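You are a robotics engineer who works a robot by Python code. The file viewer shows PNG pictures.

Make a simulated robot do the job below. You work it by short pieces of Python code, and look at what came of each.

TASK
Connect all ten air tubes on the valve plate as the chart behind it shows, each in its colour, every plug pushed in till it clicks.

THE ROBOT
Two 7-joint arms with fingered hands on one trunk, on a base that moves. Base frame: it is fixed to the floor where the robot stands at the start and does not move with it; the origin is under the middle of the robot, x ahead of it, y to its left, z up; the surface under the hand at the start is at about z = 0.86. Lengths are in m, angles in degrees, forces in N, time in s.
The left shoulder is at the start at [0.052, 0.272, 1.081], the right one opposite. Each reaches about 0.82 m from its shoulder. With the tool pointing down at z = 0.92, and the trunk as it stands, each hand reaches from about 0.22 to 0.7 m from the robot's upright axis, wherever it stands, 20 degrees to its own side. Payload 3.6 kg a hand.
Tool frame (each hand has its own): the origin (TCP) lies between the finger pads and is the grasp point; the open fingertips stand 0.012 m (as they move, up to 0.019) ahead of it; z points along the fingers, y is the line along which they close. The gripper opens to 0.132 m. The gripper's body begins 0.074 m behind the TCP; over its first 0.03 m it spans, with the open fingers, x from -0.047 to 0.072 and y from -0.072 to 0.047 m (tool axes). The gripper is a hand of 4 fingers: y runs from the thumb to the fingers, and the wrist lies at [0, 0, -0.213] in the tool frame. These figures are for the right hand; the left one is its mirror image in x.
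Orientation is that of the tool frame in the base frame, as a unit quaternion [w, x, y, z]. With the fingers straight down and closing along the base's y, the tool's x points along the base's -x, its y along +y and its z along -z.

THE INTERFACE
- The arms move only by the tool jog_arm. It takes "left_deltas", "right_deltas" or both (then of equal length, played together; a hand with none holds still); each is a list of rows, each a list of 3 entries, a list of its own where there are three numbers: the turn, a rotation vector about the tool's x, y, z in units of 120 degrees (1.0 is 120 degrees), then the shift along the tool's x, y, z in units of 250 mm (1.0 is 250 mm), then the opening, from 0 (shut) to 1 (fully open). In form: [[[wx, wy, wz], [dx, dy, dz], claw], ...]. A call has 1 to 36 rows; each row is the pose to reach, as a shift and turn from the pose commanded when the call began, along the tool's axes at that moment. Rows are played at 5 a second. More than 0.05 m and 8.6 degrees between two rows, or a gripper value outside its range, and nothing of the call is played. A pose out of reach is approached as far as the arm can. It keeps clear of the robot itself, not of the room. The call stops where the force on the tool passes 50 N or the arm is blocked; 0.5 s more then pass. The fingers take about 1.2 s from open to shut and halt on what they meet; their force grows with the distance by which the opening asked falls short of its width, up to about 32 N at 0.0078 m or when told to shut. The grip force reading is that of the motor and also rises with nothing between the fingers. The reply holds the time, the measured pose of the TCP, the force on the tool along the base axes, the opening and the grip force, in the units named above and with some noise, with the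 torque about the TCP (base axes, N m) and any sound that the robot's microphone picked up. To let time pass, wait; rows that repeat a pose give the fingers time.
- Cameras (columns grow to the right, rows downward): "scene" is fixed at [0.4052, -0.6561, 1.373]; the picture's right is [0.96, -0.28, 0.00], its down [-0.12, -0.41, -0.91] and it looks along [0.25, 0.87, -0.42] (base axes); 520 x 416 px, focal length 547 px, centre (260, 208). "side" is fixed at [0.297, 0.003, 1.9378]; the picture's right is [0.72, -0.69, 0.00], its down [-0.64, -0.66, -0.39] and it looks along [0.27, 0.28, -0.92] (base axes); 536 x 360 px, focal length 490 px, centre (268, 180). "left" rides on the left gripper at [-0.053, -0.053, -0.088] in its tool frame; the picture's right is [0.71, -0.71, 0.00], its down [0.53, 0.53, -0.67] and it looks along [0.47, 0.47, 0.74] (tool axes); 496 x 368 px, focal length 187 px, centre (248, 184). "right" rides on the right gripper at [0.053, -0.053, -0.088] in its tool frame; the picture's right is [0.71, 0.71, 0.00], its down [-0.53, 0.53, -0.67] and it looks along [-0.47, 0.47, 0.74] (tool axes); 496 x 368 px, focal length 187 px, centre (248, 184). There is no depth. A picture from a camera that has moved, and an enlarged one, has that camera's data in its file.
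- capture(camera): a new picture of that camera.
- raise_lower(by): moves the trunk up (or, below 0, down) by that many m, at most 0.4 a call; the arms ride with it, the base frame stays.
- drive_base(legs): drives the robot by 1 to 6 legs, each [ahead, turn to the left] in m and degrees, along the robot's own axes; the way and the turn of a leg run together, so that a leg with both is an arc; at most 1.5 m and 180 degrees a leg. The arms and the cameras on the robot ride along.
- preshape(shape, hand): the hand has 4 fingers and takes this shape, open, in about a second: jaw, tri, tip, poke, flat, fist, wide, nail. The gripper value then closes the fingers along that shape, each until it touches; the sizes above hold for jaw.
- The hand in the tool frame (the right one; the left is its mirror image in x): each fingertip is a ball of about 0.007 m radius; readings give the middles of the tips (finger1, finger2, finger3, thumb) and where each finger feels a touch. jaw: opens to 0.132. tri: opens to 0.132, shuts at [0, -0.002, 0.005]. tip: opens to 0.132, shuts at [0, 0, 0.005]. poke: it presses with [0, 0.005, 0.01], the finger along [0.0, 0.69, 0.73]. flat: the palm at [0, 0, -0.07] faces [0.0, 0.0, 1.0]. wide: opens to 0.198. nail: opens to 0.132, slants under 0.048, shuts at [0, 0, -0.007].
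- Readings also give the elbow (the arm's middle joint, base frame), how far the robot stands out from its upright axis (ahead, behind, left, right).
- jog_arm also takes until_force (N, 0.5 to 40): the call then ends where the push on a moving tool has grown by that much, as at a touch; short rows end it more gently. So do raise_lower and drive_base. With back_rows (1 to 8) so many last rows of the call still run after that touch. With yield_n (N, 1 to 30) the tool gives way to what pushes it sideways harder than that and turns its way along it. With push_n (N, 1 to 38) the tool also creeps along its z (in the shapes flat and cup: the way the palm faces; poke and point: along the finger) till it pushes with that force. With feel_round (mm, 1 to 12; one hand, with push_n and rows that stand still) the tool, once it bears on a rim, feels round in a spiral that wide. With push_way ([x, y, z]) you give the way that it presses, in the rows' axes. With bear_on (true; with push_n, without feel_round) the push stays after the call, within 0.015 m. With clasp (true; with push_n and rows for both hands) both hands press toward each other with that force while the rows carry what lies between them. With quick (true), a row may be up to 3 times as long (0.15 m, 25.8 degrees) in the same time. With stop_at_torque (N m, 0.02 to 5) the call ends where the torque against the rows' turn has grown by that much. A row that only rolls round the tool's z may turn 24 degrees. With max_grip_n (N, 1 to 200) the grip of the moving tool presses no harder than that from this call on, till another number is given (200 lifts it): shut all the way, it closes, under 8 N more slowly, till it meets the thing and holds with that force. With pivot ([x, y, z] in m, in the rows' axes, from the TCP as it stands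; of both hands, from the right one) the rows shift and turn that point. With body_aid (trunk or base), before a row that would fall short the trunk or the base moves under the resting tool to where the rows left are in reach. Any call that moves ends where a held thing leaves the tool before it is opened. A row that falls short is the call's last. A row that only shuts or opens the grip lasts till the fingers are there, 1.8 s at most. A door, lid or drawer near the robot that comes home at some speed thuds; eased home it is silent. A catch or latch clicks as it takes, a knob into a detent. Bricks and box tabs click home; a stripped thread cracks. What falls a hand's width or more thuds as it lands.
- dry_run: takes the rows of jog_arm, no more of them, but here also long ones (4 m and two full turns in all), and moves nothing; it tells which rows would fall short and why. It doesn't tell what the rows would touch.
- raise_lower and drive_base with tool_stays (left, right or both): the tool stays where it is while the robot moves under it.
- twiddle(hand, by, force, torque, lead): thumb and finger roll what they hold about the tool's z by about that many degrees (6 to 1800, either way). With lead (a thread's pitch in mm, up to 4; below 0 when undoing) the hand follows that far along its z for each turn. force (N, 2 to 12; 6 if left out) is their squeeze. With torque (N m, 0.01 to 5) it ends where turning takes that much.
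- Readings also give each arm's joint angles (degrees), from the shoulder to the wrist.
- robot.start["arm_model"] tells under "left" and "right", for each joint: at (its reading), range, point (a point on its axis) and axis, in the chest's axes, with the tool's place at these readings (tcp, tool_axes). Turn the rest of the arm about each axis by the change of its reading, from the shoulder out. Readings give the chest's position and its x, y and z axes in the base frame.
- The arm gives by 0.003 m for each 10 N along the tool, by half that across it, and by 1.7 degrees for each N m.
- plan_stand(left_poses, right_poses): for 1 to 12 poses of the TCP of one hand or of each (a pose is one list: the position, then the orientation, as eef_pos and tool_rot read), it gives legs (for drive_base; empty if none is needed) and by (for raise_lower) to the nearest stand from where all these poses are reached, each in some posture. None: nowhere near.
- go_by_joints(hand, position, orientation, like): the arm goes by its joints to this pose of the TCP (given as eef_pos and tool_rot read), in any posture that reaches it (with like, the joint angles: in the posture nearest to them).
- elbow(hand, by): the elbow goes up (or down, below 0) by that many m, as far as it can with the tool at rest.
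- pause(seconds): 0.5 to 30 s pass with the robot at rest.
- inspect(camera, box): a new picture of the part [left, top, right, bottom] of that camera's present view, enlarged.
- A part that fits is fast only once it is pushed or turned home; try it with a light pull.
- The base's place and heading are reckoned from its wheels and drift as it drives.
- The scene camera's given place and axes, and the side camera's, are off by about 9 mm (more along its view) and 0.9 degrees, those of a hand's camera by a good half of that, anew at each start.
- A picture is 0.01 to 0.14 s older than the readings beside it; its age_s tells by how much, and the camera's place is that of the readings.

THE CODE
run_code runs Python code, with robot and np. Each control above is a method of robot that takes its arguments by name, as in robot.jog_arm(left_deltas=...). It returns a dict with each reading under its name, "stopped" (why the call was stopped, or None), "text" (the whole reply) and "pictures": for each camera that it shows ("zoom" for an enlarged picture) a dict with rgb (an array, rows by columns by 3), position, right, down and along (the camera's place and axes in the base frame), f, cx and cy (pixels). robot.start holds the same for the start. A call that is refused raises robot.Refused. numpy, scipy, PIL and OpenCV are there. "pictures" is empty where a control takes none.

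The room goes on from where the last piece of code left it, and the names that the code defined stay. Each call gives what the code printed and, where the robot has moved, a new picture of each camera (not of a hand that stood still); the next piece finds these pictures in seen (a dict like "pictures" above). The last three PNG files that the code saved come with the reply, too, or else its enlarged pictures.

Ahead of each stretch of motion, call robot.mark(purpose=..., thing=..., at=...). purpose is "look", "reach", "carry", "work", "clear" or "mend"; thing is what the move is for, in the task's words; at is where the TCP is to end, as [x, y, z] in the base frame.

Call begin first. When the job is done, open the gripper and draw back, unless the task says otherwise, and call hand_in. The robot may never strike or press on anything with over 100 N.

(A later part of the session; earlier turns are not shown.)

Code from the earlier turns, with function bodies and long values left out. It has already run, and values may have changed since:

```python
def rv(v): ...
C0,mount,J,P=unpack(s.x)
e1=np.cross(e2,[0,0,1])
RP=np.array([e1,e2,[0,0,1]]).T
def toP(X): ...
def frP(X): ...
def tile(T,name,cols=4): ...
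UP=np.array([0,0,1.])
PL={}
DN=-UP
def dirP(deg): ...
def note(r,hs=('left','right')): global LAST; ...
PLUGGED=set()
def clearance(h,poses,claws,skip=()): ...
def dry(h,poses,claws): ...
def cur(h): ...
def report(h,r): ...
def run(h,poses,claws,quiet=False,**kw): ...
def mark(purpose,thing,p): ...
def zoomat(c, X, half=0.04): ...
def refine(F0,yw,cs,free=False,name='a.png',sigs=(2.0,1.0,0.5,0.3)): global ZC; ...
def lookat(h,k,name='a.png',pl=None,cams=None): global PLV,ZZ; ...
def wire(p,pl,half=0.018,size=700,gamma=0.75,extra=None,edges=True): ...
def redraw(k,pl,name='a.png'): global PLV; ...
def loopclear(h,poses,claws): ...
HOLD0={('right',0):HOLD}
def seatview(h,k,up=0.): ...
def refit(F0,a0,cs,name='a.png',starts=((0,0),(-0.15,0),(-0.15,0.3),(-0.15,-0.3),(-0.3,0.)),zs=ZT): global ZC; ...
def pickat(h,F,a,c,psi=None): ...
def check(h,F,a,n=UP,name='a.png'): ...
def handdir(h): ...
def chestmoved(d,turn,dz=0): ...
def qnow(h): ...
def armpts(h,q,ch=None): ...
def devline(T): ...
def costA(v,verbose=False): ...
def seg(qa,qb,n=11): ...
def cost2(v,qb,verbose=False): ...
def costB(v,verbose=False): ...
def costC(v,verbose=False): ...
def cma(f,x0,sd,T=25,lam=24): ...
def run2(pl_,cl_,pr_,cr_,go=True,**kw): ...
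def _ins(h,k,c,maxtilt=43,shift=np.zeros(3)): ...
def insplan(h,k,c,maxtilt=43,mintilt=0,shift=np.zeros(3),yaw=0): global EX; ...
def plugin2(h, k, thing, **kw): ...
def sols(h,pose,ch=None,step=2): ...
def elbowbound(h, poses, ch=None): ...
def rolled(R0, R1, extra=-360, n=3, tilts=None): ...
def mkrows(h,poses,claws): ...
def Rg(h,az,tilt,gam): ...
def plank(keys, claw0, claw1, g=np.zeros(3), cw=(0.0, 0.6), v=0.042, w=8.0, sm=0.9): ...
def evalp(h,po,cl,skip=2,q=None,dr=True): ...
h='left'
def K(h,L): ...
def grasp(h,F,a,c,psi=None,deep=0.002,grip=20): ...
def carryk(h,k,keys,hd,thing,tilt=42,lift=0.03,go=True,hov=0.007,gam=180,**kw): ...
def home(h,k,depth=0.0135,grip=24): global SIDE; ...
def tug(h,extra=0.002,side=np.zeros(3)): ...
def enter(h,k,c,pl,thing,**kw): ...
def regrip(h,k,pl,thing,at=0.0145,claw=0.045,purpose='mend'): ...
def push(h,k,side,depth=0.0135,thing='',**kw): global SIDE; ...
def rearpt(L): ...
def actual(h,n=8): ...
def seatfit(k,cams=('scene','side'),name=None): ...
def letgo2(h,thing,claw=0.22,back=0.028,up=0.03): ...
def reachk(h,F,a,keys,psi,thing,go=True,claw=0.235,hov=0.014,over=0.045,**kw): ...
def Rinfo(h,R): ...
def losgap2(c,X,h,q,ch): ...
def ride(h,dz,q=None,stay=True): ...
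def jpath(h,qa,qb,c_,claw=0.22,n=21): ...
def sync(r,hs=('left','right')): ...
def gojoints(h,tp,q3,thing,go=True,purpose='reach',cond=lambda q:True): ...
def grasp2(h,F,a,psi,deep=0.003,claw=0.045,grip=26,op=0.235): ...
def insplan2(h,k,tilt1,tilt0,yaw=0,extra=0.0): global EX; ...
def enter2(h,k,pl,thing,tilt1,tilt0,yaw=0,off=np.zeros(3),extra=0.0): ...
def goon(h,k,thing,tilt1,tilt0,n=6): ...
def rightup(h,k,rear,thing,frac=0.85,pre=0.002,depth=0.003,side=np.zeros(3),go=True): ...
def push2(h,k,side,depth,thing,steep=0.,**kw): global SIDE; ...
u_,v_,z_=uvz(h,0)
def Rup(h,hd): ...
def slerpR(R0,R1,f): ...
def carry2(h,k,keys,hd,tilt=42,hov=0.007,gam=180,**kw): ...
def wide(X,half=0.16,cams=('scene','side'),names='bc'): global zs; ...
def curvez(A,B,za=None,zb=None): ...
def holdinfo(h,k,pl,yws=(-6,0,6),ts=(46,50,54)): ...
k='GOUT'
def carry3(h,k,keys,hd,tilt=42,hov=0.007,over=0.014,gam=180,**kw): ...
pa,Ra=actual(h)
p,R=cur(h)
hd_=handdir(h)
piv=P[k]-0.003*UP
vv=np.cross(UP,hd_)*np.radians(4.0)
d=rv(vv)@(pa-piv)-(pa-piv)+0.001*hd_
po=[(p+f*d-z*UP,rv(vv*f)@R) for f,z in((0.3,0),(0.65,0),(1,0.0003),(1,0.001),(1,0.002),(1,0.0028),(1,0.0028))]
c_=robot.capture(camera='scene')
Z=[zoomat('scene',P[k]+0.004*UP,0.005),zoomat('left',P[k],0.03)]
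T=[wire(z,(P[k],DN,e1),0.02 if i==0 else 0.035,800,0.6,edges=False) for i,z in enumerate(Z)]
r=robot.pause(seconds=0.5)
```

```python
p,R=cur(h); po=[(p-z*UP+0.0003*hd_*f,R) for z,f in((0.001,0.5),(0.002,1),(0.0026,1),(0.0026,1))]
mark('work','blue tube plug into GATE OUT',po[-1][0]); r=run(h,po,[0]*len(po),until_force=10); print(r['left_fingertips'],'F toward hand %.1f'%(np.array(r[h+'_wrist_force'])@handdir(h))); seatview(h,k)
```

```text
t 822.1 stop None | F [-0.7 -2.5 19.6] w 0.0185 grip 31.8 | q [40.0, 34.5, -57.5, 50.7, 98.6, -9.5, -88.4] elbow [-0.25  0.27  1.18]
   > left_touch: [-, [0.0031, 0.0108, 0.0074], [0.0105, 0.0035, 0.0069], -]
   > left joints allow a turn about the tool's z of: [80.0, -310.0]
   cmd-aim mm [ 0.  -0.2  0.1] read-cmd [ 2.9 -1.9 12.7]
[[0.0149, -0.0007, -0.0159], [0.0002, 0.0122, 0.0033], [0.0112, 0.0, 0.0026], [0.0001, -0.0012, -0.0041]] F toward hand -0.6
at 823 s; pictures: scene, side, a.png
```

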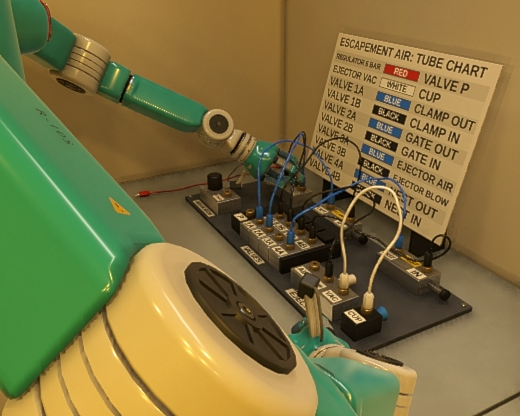

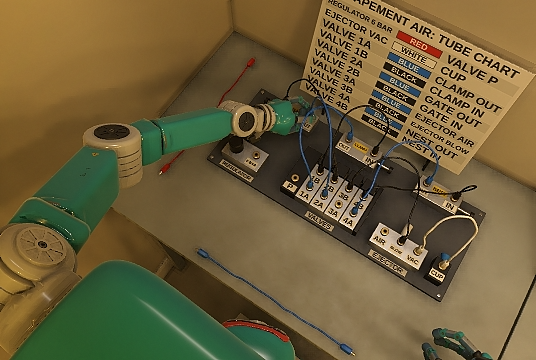

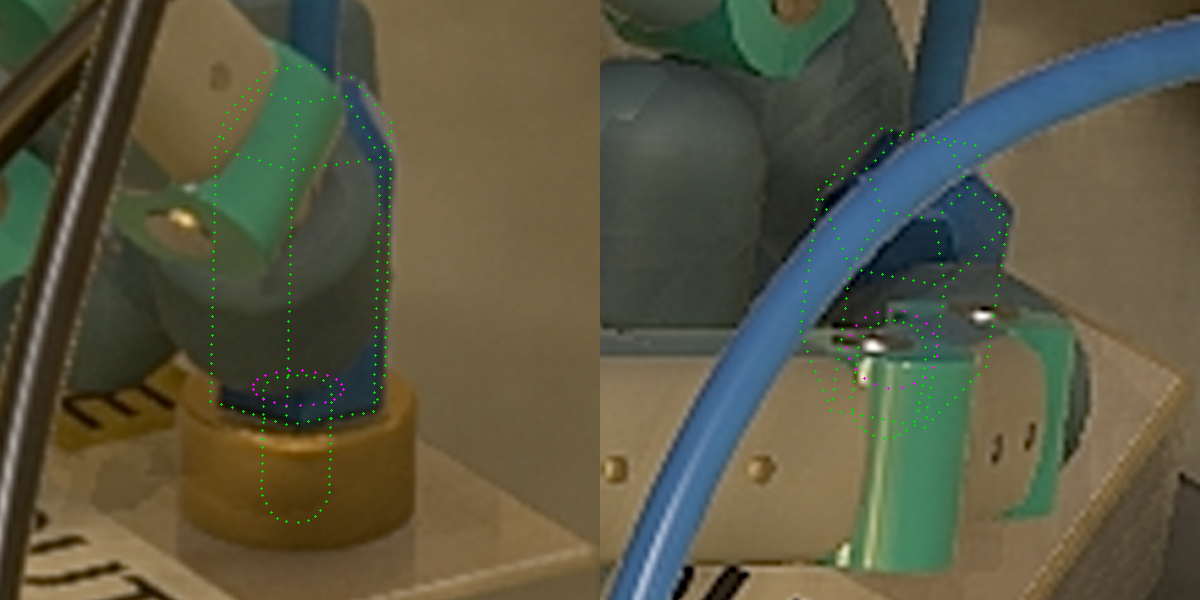

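```python
p,R=cur(h); dv=UP-0.22*hd_; po=[(p+s*dv,R) for s in (0.004,0.009,0.013,0.0155,0.0175,0.019,0.019,0.019)]
mark('work','blue tube plug in GATE OUT, light pull',po[-1][0]); r=run(h,po,[0]*len(po)); print(r['left_fingertips'],'F toward hand %.1f'%(np.array(r[h+'_wrist_force'])@handdir(h))); seatview(h,k)
```

```text
t 825.3 stop None | F [-0.7 -0.7 -9. ] w 0.0182 grip 32.1 | q [43.6, 37.5, -66.3, 53.7, 90.5, -7.1, -71.9] elbow [-0.24  0.28  1.2 ]
   > left_mean force: [0.25, -0.3, -8.57]
   > left_touch: [-, [0.0027, 0.0111, 0.0062], [0.0104, 0.0029, 0.0071], -]
   > right_mean force: [-0.11, 0.27, 0.32]
   > left joints allow a turn about the tool's z of: [100.0, -300.0]
   cmd-aim mm [ 0.2  0.2 -0.2] read-cmd [ 1.6  1.  -3.1]
[[0.0149, -0.0007, -0.0159], [0.0, 0.0119, 0.0031], [0.0112, 0.0, 0.0026], [0.0001, -0.0012, -0.0041]] F toward hand 0.2
at 827 s; pictures: scene, left, side, a.png
```

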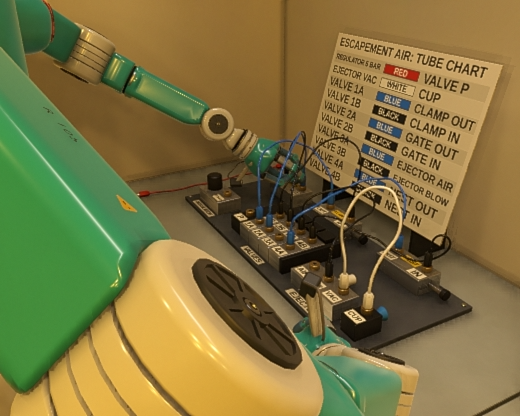

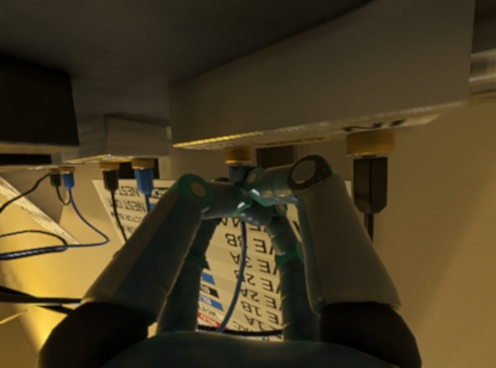

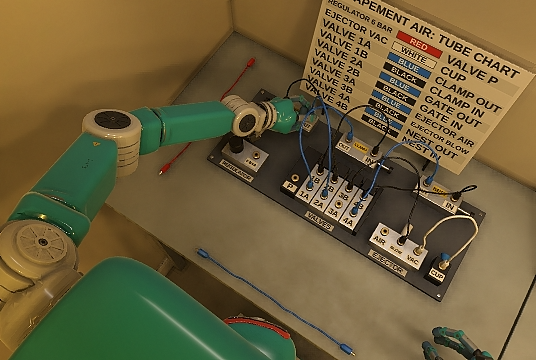

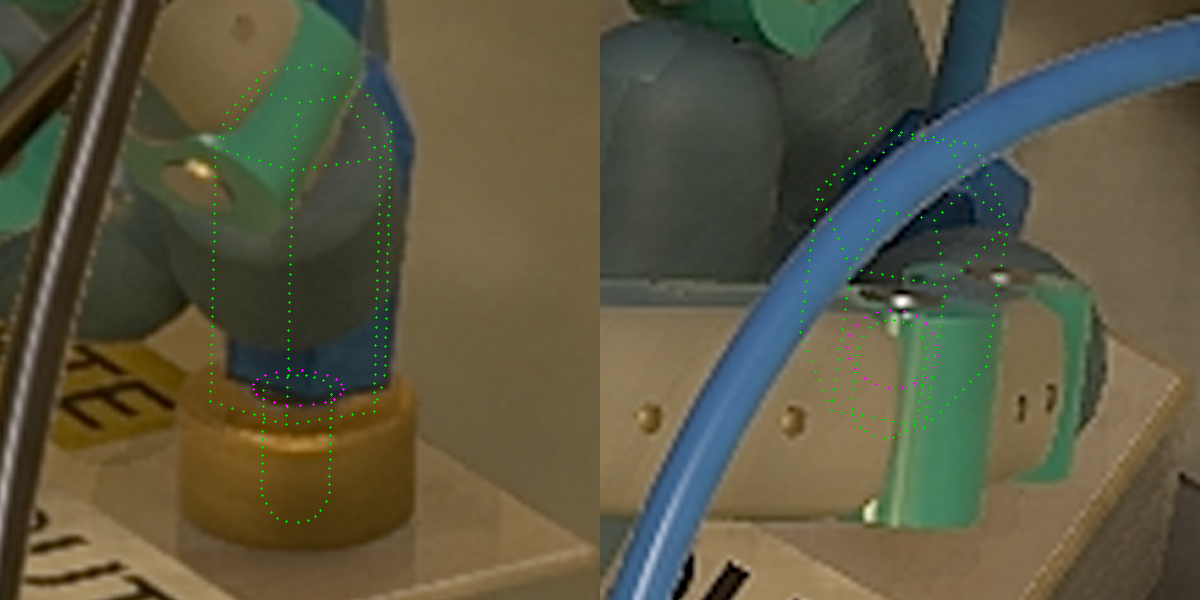

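```python
zA=ZZ[0]; p,R=cur(h); po=[(p+s*(UP-0.1*hd_),R) for s in (0.001,0.0022,0.0022,0.0022)]
r=run(h,po,[0]*len(po)); print(r['left_fingertips']); seatview(h,k); tile([wire(z,PLV,0.012,600,0.6) for z in (zA,ZZ[0])],'a.png',2)
```

```text
t 830.0 stop None | F [ 0.  -0.3  1.3] w 0.0183 grip 32.2 | q [44.2, 38.2, -67.1, 54.5, 88.6, -6.6, -69.1] elbow [-0.24  0.28  1.2 ]
   > left_mean force: [-0.82, -0.16, -4.65]
   > left_touch: [-, [0.0024, 0.0106, 0.0071], [0.0086, 0.0026, 0.0061], -]
   > right_mean force: [0.05, -0.13, 0.28]
   > left joints allow a turn about the tool's z of: [100.0, -300.0]
   > heard: pop
   cmd-aim mm [ 0.  -0.  -0.2] read-cmd [ 2.9 -1.5  0.6]
[[0.0149, -0.0007, -0.0159], [0.0002, 0.0128, 0.0029], [0.0103, 0.0003, 0.0019], [0.0001, -0.0012, -0.0041]]
at 831 s; pictures: scene, left, side, a.png
```

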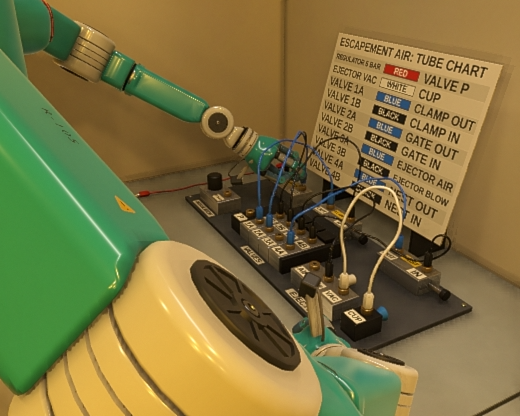

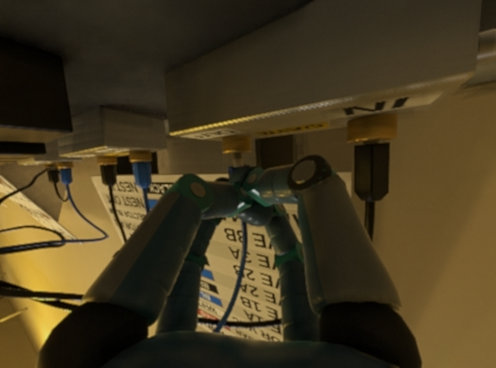

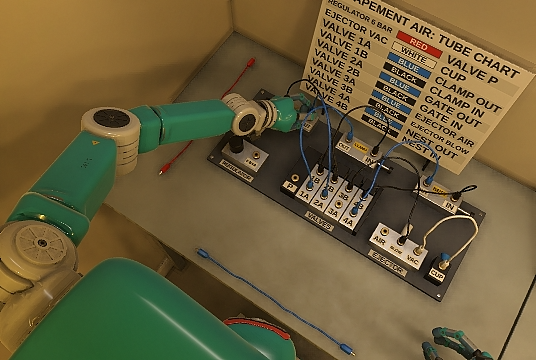

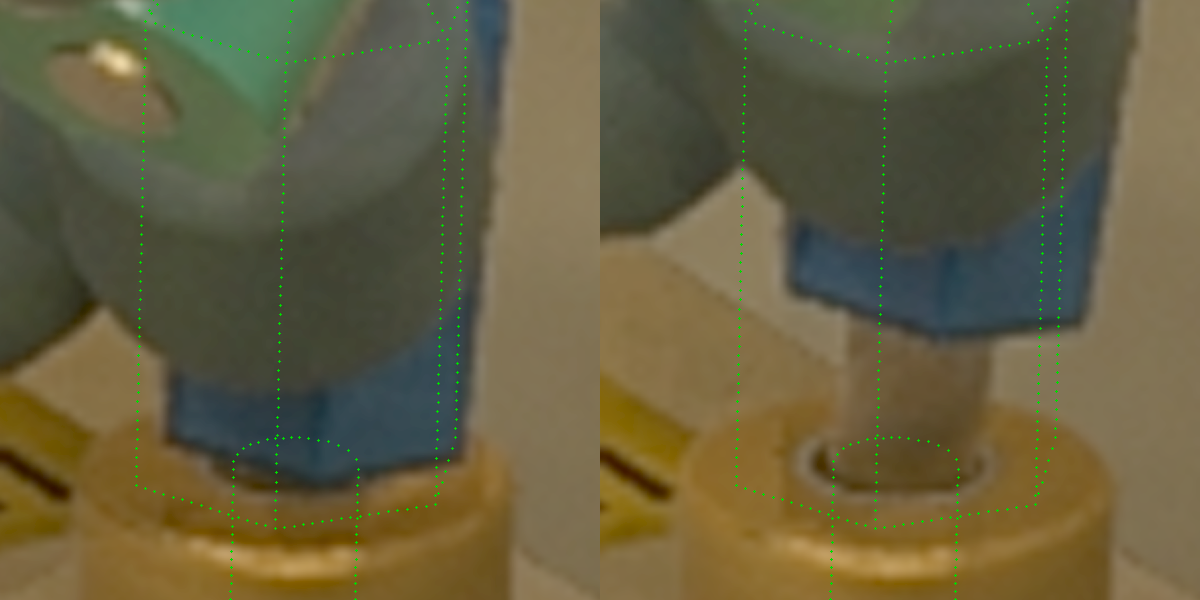

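```python
p,R=cur(h); zz=np.linspace(0,0.018,13)[1:]; lt=np.interp(zz,[0,0.003,0.012,0.018],[0,0.0022,0.0042,0.0044])
po=[(p-z*UP+l*hd_,R) for z,l in zip(zz,lt)]; po+=[po[-1]]*2
mark('mend','blue tube plug into GATE OUT',po[-1][0]); r=run(h,po,[0]*len(po),until_force=24); print(r['left_fingertips'],'F toward hand %.1f'%(np.array(r[h+'_wrist_force'])@handdir(h))); seatview(h,k)
```

```text
t 834.4 stop None | F [ 1.7 -0.6 15.5] w 0.0183 grip 31.2 | q [40.3, 35.1, -58.6, 51.5, 97.0, -8.9, -85.5] elbow [-0.24  0.27  1.18]
   > left_mean force: [1.9, 0.3, 16.29]
   > left_touch: [-, [0.0034, 0.0116, 0.006], [0.0098, 0.003, 0.0069], -]
   > right_mean force: [0.04, -0.05, -0.02]
   > left joints allow a turn about the tool's z of: [80.0, -310.0]
   > heard: snap
   cmd-aim mm [-0.  -0.1  0.1] read-cmd [ 2.6 -1.8  9.3]
[[0.0149, -0.0007, -0.0159], [0.0002, 0.0128, 0.0029], [0.0103, 0.0005, 0.0022], [0.0001, -0.0012, -0.0041]] F toward hand -1.8
at 836 s; pictures: scene, left, side, a.png
```

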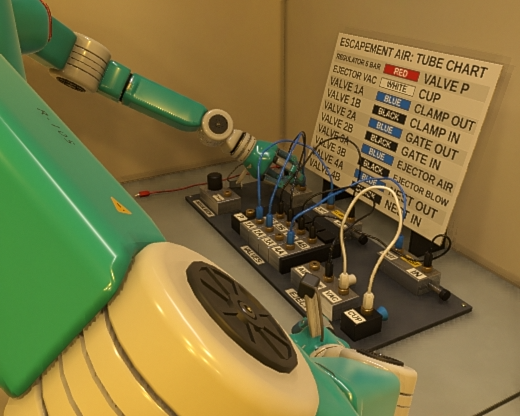

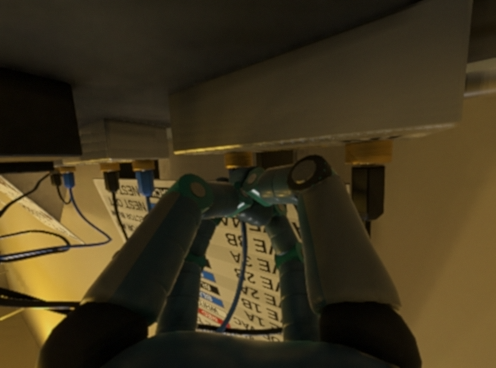

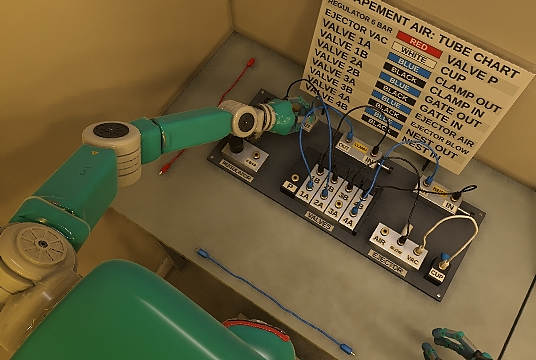

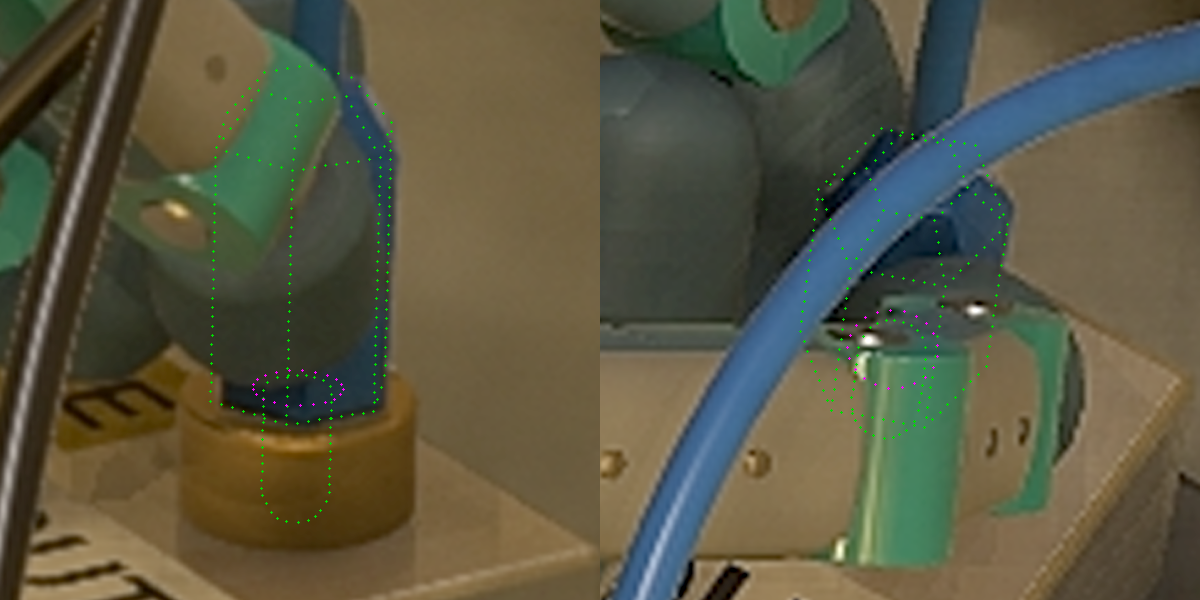

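```python
PLUGGED.add('GOUT')
def gapview(h,ks,name='a.png',half=0.013):
    T=[]
    for kk in ks:
        z=zoomat(h,P[kk],0.02); T.append(wire(z,(P[kk]-0.007*UP,DN,e1),half,500,0.55,edges=False,extra=[P[kk]+s*np.cross(UP,z['along'])/np.linalg.norm(np.cross(UP,z['along']))+d*UP for s in(-0.009,0.009) for d in(0,0.001,0.002)])[::-1,::-1]); print(kk,'cam above port mm',round((z['position']-P[kk])[2]*1000,1),'dist',np.linalg.norm(z['position']-P[kk]).round(3))
    tile(T,name,len(T))
gapview(h,['GIN','GOUT','COUT','CIN'])
```

```text
GIN cam above port mm -11.7 dist 0.101
GOUT cam above port mm -11.7 dist 0.123
COUT cam above port mm -11.7 dist 0.203
CIN cam above port mm -11.7 dist 0.264
at 838 s; pictures: a.png
```

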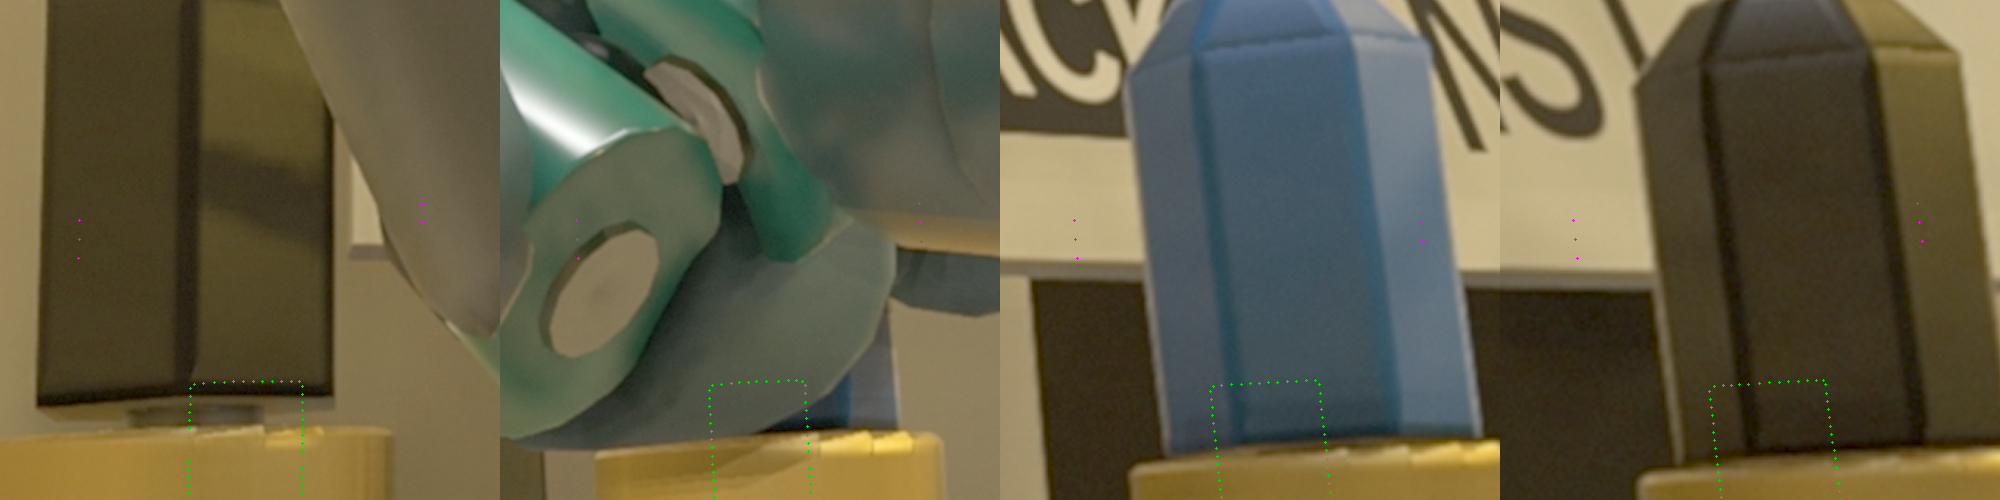

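```python
p,R=cur(h); hd_=handdir(h); p1=p+0.0072*(UP-0.2*hd_)
po0=[(p+0.6*(p1-p),R),(p1,R),(p1,R),(p1,R)]; cl0=[0,0,0.12,0.2]
R2=Rg(h,-16,42,180); g=-0.0108*u_+0.0048*z_; pe=P['GIN']+0.0165*UP-R2@g; hd2=dirP(164)
po1,cl1=plank([(p1,R),(p1+0.02*hd_+0.012*UP,R),(frP((0.105,0.135,0.955)),Rg(h,-24,46,181)),(pe+0.035*hd2+0.02*UP,R2),(pe+0.012*hd2+0.006*UP,R2),(pe,R2)],0.2,0.27,v=0.022)
po=po0+po1; cl=cl0+cl1; Q,ok=evalp(h,po,cl,5); print(clearance(h,po1[-3:]+[(pe-0.0015*UP,R2)],[0.27]*3+[0.05],skip=('GIN',)),toP([x[0] for x in po1]).round(3))
```

```text
13 rows, step [0.018 4.711] cam -8 block@1, tip -0 block@7, dip 5 block@7, mid 12 block@0 | 2B loop 8 tip@11
   model: end q [38, 37, -47, 57, 48, -30, -33] elbow [-0.25  0.28  1.19] maxY 0.318 minZ 1.178 margin 47 minq2 34 err 40.9 other arm 0.56 forearm-loop 0.103 1A
   elbow bound Y 0.335@8 | every row is in reach
cam -1 block@0, tip -0 block@2, dip 5 block@2, mid 16 block@3 [[0.138 0.107 0.918]
 [0.126 0.115 0.928]
 [0.117 0.124 0.939]
 [0.11  0.135 0.948]
 [0.109 0.151 0.948]
 [0.114 0.166 0.942]
 [0.128 0.17  0.932]
 [0.139 0.167 0.925]
 [0.145 0.165 0.922]]
at 840 s; pictures: scene, side
```

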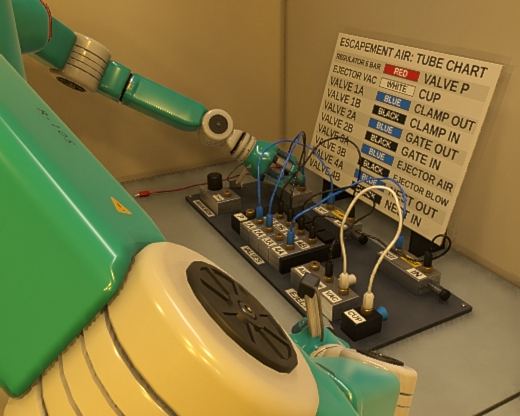

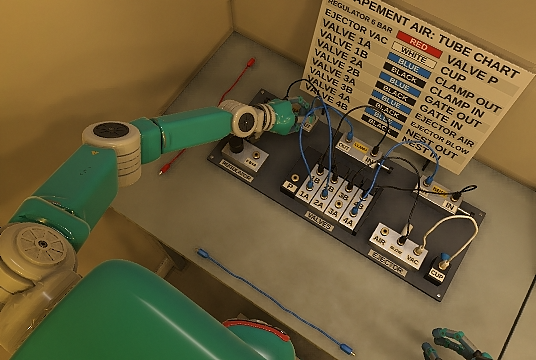

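```python
R2=Rg(h,-18,31,180); pe=P['GIN']+0.0175*UP-R2@g; hd2=dirP(162)
po1,cl1=plank([(p1,R),(p1+0.006*hd_+0.016*UP,Rg(h,-31,47,183)),(frP((0.112,0.122,0.955)),Rg(h,-27,36,182)),(frP((0.108,0.162,0.957)),Rg(h,-20,31,180)),(pe+0.014*hd2+0.014*UP,R2),(pe,R2)],0.2,0.25,v=0.02,sm=0.6)
po=po0+po1; cl=cl0+cl1; Q,ok=evalp(h,po,cl,4); print(clearance(h,po1[-3:]+[(pe-0.0015*UP,R2)],[0.25]*3+[0.05],skip=('GIN',)),toP([x[0] for x in po1]).round(3)); print(np.degrees(Q).round().astype(int)); print(elbowbound(h,po)[:,0].round(3))
```

```text
14 rows, step [0.019 4.869] tip -3 block@0, dip -1 block@0, mid 3 block@0, pip 7 block@0, cam 13 block@0 | 2B loop 7 tip@12
   model: end q [55, 41, -76, 51, 76, -31, -35] elbow [-0.2   0.28  1.25] maxY 0.321 minZ 1.180 margin 47 minq2 34 err 0.8 other arm 0.56 forearm-loop 0.103 2B
   elbow bound Y 0.321@9 | every row is in reach
tip 5 block@2, dip 13 block@2 [[0.143 0.104 0.919]
 [0.138 0.107 0.93 ]
 [0.128 0.113 0.941]
 [0.117 0.12  0.95 ]
 [0.111 0.134 0.955]
 [0.11  0.15  0.956]
 [0.117 0.164 0.95 ]
 [0.131 0.169 0.939]
 [0.14  0.167 0.93 ]
 [0.145 0.166 0.925]]
[[ 40  34 -56  49  98 -11 -89]
 [ 40  34 -57  50  97 -11 -87]
 [ 40  34 -57  50  97 -11 -87]
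 [ 40  34 -57  50  97 -11 -87]
 [ 45  38 -69  53  91  -8 -70]
 [ 56  43 -90  59  73  -6 -33]
 [ 53  45 -80  65  65 -18 -31]
 [ 53  48 -78  69  63 -25 -27]
 [ 53  49 -77  71  63 -30 -24]
 [ 53  50 -77  71  64 -32 -22]
 [ 54  49 -77  67  67 -33 -23]
 [ 54  46 -77  60  71 -32 -27]
 [ 55  42 -77  54  75 -31 -32]
 [ 55  41 -76  51  76 -31 -35]]
[0.269 0.27  0.27  0.27  0.277 0.288 0.3   0.31  0.317 0.321 0.316 0.298
 0.283 0.274]
at 842 s; pictures: scene, side
```

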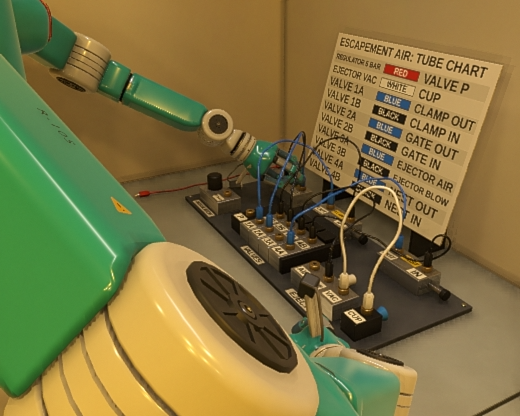

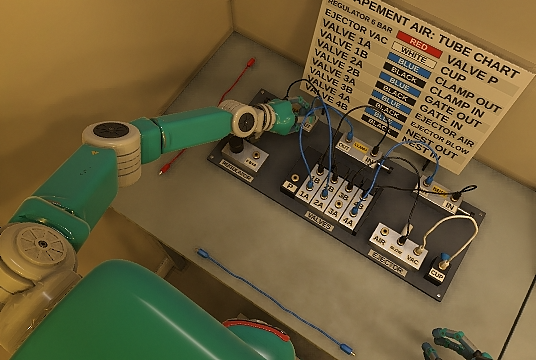

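```python
cl0=[0,0,0.11,0.14]; cl1=list(np.interp(np.arange(len(po1)),[0,2,6],[0.16,0.22,0.25])); cl=cl0+cl1
mark('mend','GATE IN plug, to press it down in its play',pe); r=run(h,po,cl); seatfit('GOUT',name='b.png'); HOLD=HOLD0[(h,0)]; lookat(h,'GIN',pl=(P['GIN']+0.001*UP,DN,e1))
```

```text
t 845.8 stop None | F [ 0.1 -0.5  0.6] w 0.0319 grip 0.1 | q [50.2, 40.6, -65.7, 53.1, 68.4, -35.6, -35.4] elbow [-0.21  0.28  1.23]
   > left joints allow a turn about the tool's z of: [140.0, -290.0]
   cmd-aim mm [-0.4  0.   0.4] read-cmd [-1.4  0.5  0.6]
GOUT height mm -1.11 lean deg [-0.   0.3] off [ 0.21 -0.11] score 0.39
at 846 s; pictures: scene, left, side, b.png, a.png
```

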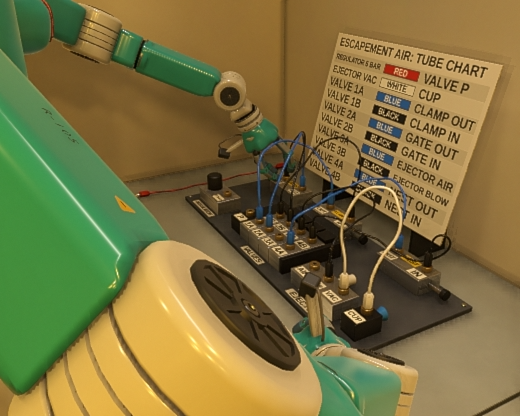

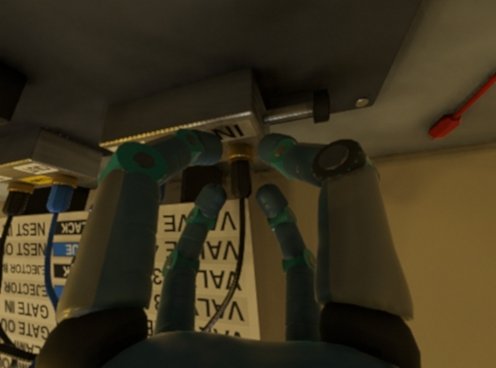

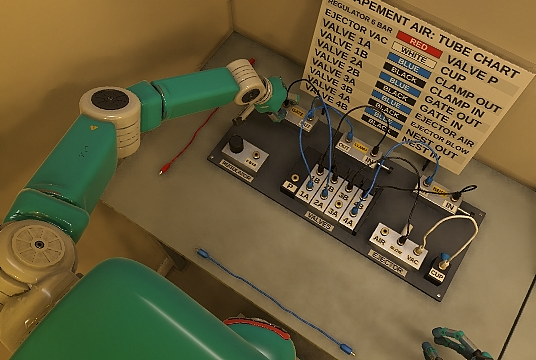

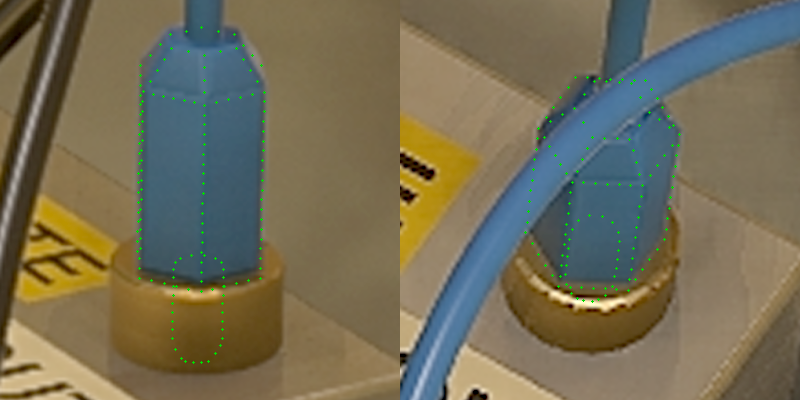

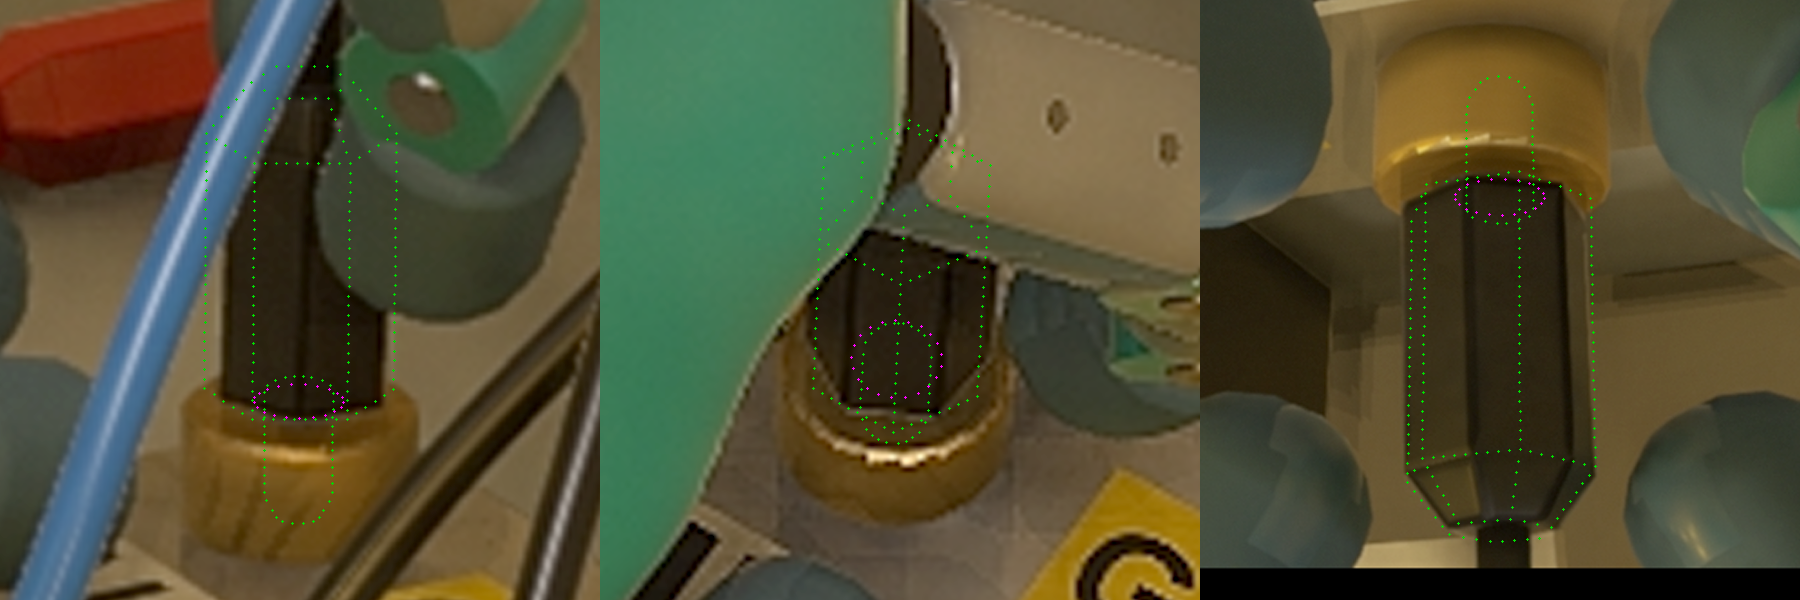

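```python
p,R=cur(h); po=[(p,R)]*4+[(p-z*UP+0.15*z*hd2,R) for z in (0.0015,0.003,0.0045,0.0055,0.0055)]; cl=[0.19,0.13,0.085,0.06]+[0.06]*5
mark('work','GATE IN plug, pressed home',po[-1][0]); r=run(h,po,cl,max_grip_n=200); print(r['left_fingertips']); seatview(h,'GIN')
```

```text
t 862.6 stop None | F [-1.  -2.4  8.4] w 0.0213 grip 31.8 | q [50.1, 40.0, -65.5, 52.2, 68.6, -34.8, -36.3] elbow [-0.21  0.28  1.23]
   > left_touch: [-, [0.0028, 0.0112, 0.0058], [0.0124, 0.0037, 0.0054], -]
   > left joints allow a turn about the tool's z of: [140.0, -280.0]
   cmd-aim mm [ 0.5 -0.1 -0.9] read-cmd [ 1.3 -0.1  4.9]
[[-0.0015, -0.0004, -0.0035], [0.0005, 0.0121, 0.0025], [0.0149, 0.0, 0.0027], [-0.0006, -0.0065, -0.0016]]
at 864 s; pictures: scene, left, side, a.png
```

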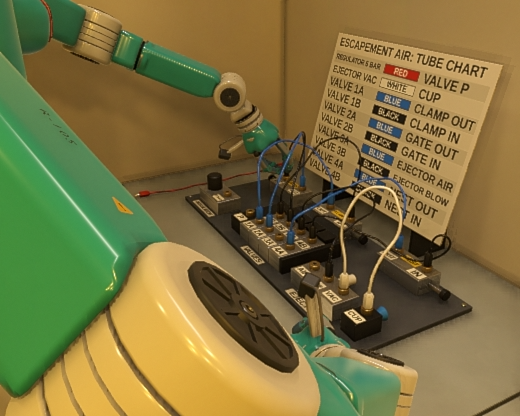

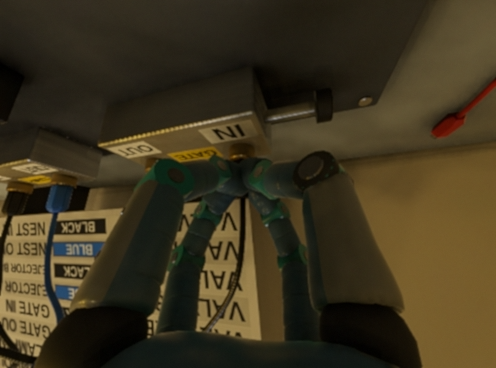

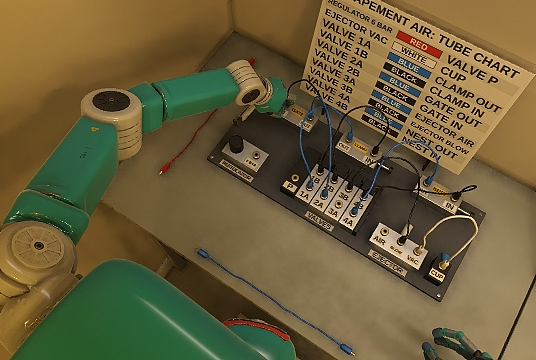

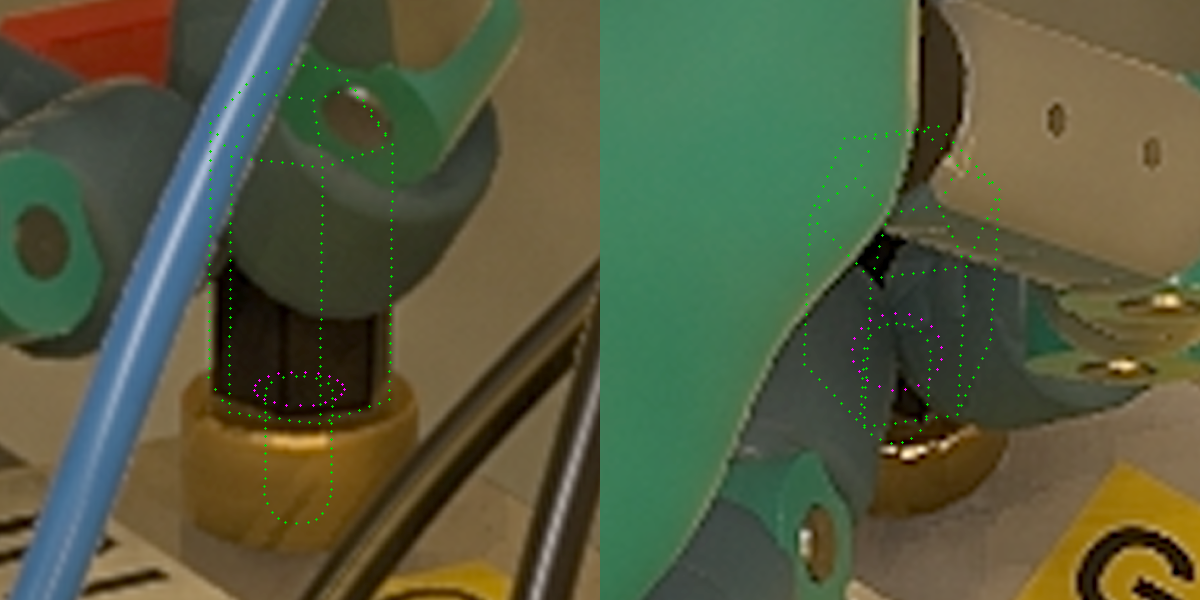

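```python
p,R=cur(h); p1=p+0.0025*UP
po0=[(p1,R),(p1,R),(p1,R)]; cl0=[0.06,0.14,0.22]
po1,cl1=plank([(p1,R),(p1+0.03*UP+0.016*hd2,Rg(h,-18,28,180))]+K(h,[(0.135,0.215,1.0,-20,14,160)]),0.23,0.23,v=0.03)
po=po0+po1; cl=cl0+cl1; Q,ok=evalp(h,po,cl,4)
F,a,n=refit(*PL['L3f'],('side',h))
for dz in (-0.15,-0.18,-0.21):
    ch=chestmoved(0.06*-dz,0,dz); pp=pickat(h,F,a,0,46); S=armpts(h,qnow(h),ch)[0]
    KB=[(0.185,0.26,1.0,-10,18,92),(0.215,0.305,0.945,0,34,20)]
    poB,clB=plank([po[-1]]+K(h,KB)+[(pp[0]+0.035*UP,pp[1]),(pp[0]+0.014*UP,pp[1])],0.23,0.235,w=8.5)
    print(dz,round(np.linalg.norm(pp[0]-0.213*pp[1][:,2]-S),3),len(poB),clearance(h,poB,clB),loopclear(h,poB,clB),elbowbound(h,poB,ch)[:,0].max().round(3))
```

```text
10 rows, step [0.021 5.484] tip 13 GIN@0 | 2B loop 3 pip@5
   model: end q [59, 43, -60, 47, 78, -63, -30] elbow [-0.19  0.28  1.28] maxY 0.299 minZ 1.230 margin 45 minq2 39 err 0.0 other arm 0.56 forearm-loop 0.102 2B
   elbow bound Y 0.299@5 | every row is in reach
front [0.2407 0.3212 0.8674] yaw 20.9 pitch -35.8 roll 5.2 score 0.289
-0.15 0.588 26 clear loops clear 0.323
-0.18 0.577 26 clear loops clear 0.327
-0.21 0.568 26 clear loops clear 0.333
at 866 s; pictures: scene, side, a.png
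```

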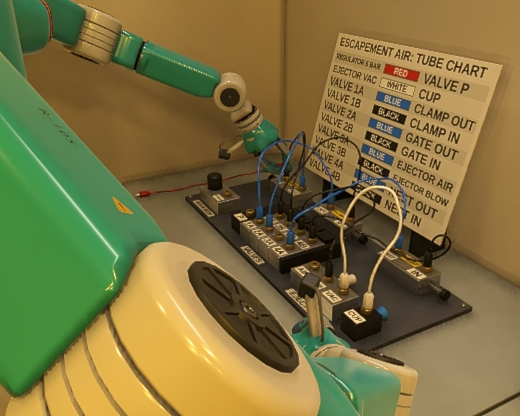

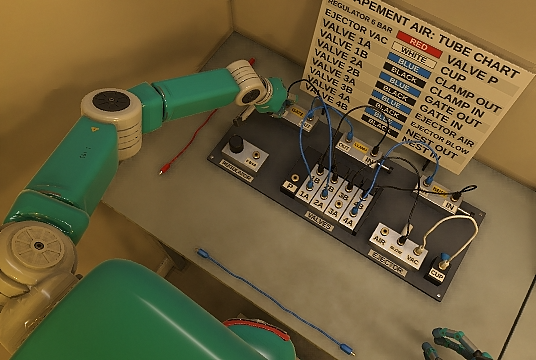

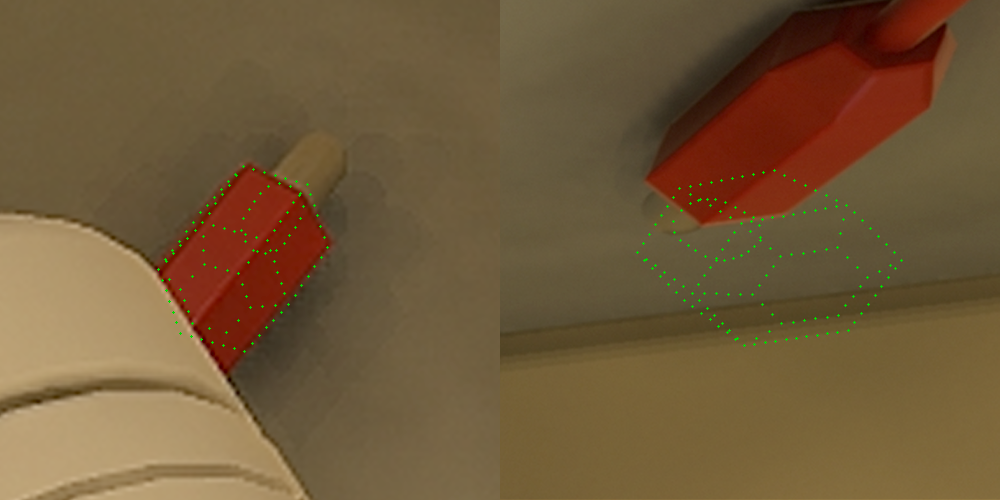

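```python
mark('clear','black tube at GATE IN',po[-1][0]); r=run(h,po,cl); seatfit('GIN',name='b.png')
F,a=PL['L3f']; F,a=refine(F,np.arctan2(a[1],a[0]),('scene',h),sigs=(1.0,0.5,0.3))
for dz in (-0.16,-0.19):
    ch=chestmoved(0.06*-dz,0,dz); pp=pickat(h,F,a,0,46); S=armpts(h,qnow(h),ch)[0]
    poB,clB=plank([cur(h)]+K(h,KB)+[(pp[0]+0.035*UP,pp[1]),(pp[0]+0.014*UP,pp[1])],0.23,0.235,w=8.5)
    print(dz,round(np.linalg.norm(pp[0]-0.213*pp[1][:,2]-S),3),len(poB),clearance(h,poB,clB),loopclear(h,poB,clB),elbowbound(h,poB,ch)[:,0].max().round(3))
```

```text
t 869.4 stop None | F [-0.1  0.2 -0.1] w 0.03 grip 0.1 | q [59.0, 44.2, -62.1, 48.6, 79.3, -62.2, -28.3] elbow [-0.2   0.29  1.28]
   > left joints allow a turn about the tool's z of: [140.0, -200.0]
   cmd-aim mm [-0.   0.1  0.5] read-cmd [-0.5 -1.  -0.2]
GIN height mm -0.13 lean deg [0.2 0.6] off [0.3  0.31] score 0.50
front [0.2436 0.3208 0.8662] yaw 0.5 pitch 0.0 roll 0.0 score 0.289
-0.16 0.589 24 tip 14 table@23, dip 16 table@23 loops clear 0.326
-0.19 0.578 24 tip 14 table@23, dip 16 table@23 loops clear 0.332
at 869 s; pictures: scene, left, side, b.png, a.png
```

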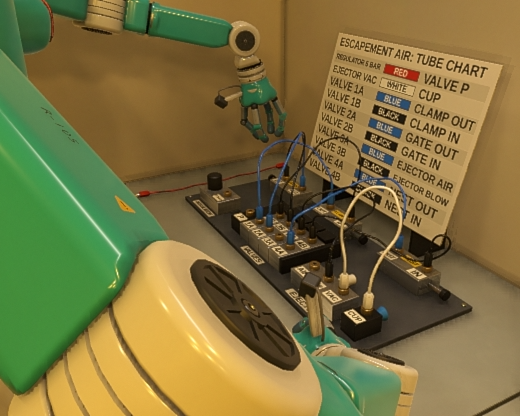

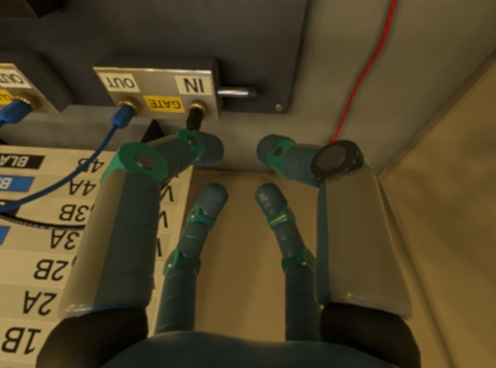

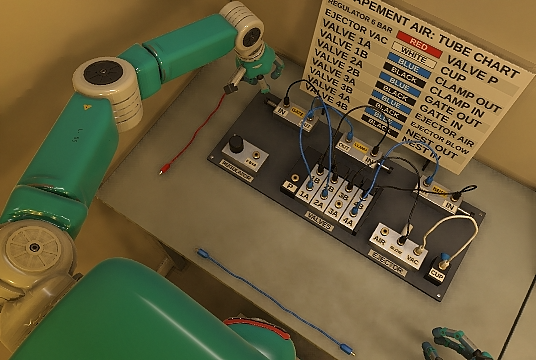

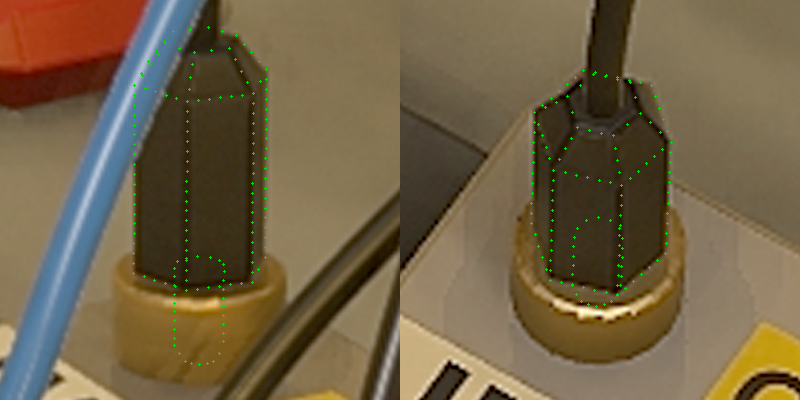

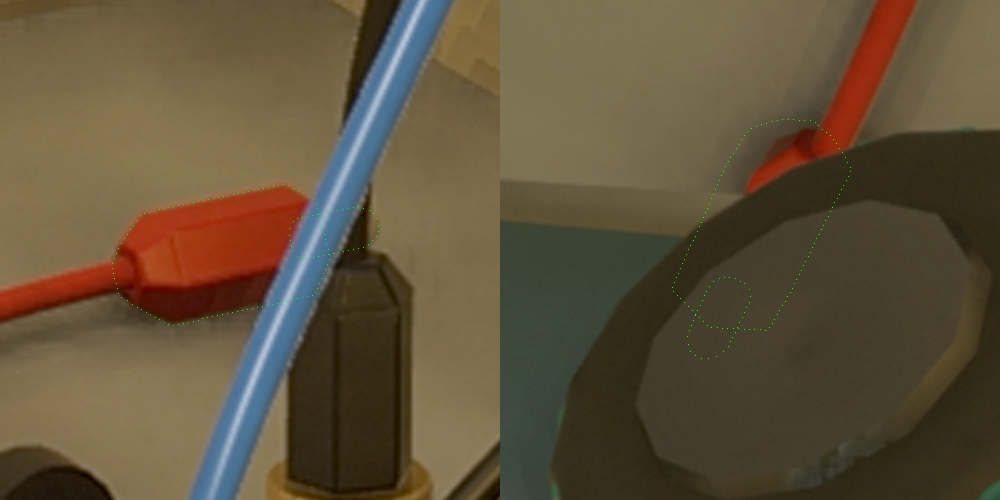

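```python
mark('reach','red tube',pp[0]); r=robot.raise_lower(by=-0.17,tool_stays='both'); sync(r); S=armpts(h,qnow(h))[0]; print(toP(S).round(3),np.linalg.norm(pp[0]-0.213*pp[1][:,2]-S))
poB,clB=plank([cur(h)]+K(h,KB)+[(pp[0]+0.035*UP,pp[1]),(pp[0]+0.014*UP,pp[1])],0.23,0.235,w=8.5); Q,ok=evalp(h,poB,clB,0)
d=dry(h,poB+[(pp[0]-0.005*UP,pp[1])],clB+[0.235]); print(d)
if ok and 'every row' in d and elbowbound(h,poB)[:,0].max()<0.342:
    r=run(h,poB,clB); pa,Ra=actual(h); print('actual-cmd',((pa-cur(h)[0])@RP*1000).round(1)); F2,a2=check(h,F,a)
```

```text
t 872.5 stop None | F [-0.8 -0.   0.2] w 0.03 grip 0.0 | q [71.9, 56.9, -61.1, 63.7, 84.9, -77.9, -21.0] elbow [-0.2   0.32  1.2 ]
t 872.5 stop None | F [-0.2  0.7  0.5] w 0.0293 grip 0.0 | q [36.0, 82.1, -64.8, 114.9, 152.0, -34.3, 36.8] elbow [-0.41 -0.71  1.17]
[-0.449  0.145  1.214] 0.592934400236114
24 rows, step [0.014 8.354] tip 14 table@23, dip 16 table@23 | loops clear
   model: end q [57, 45, -46, 36, 69, -36, 136] elbow [-0.19  0.29  1.11] maxY 0.318 minZ 1.108 margin 34 minq2 45 err 0.0 other arm 0.56 forearm-loop 0.145 2B
   elbow bound Y 0.319@0 | every row is in reach
every row is in reach
t 877.8 stop None | F [0.3 1.7 0. ] w 0.03 grip 0.2 | q [57.2, 47.3, -51.0, 39.2, 70.3, -35.6, 140.0] elbow [-0.2   0.3   1.11]
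   > left joints allow a turn about the tool's z of: [310.0, -30.0]
   cmd-aim mm [-0.3  0.2 -0.1] read-cmd [0.4 0.4 0.6]
actual-cmd [ 1.8 -0.5 -0.7]
   moved mm [-1.8  1.1  0. ] deg -0.0 score 0.356
at 878 s; pictures: scene, left, side, a.png
```

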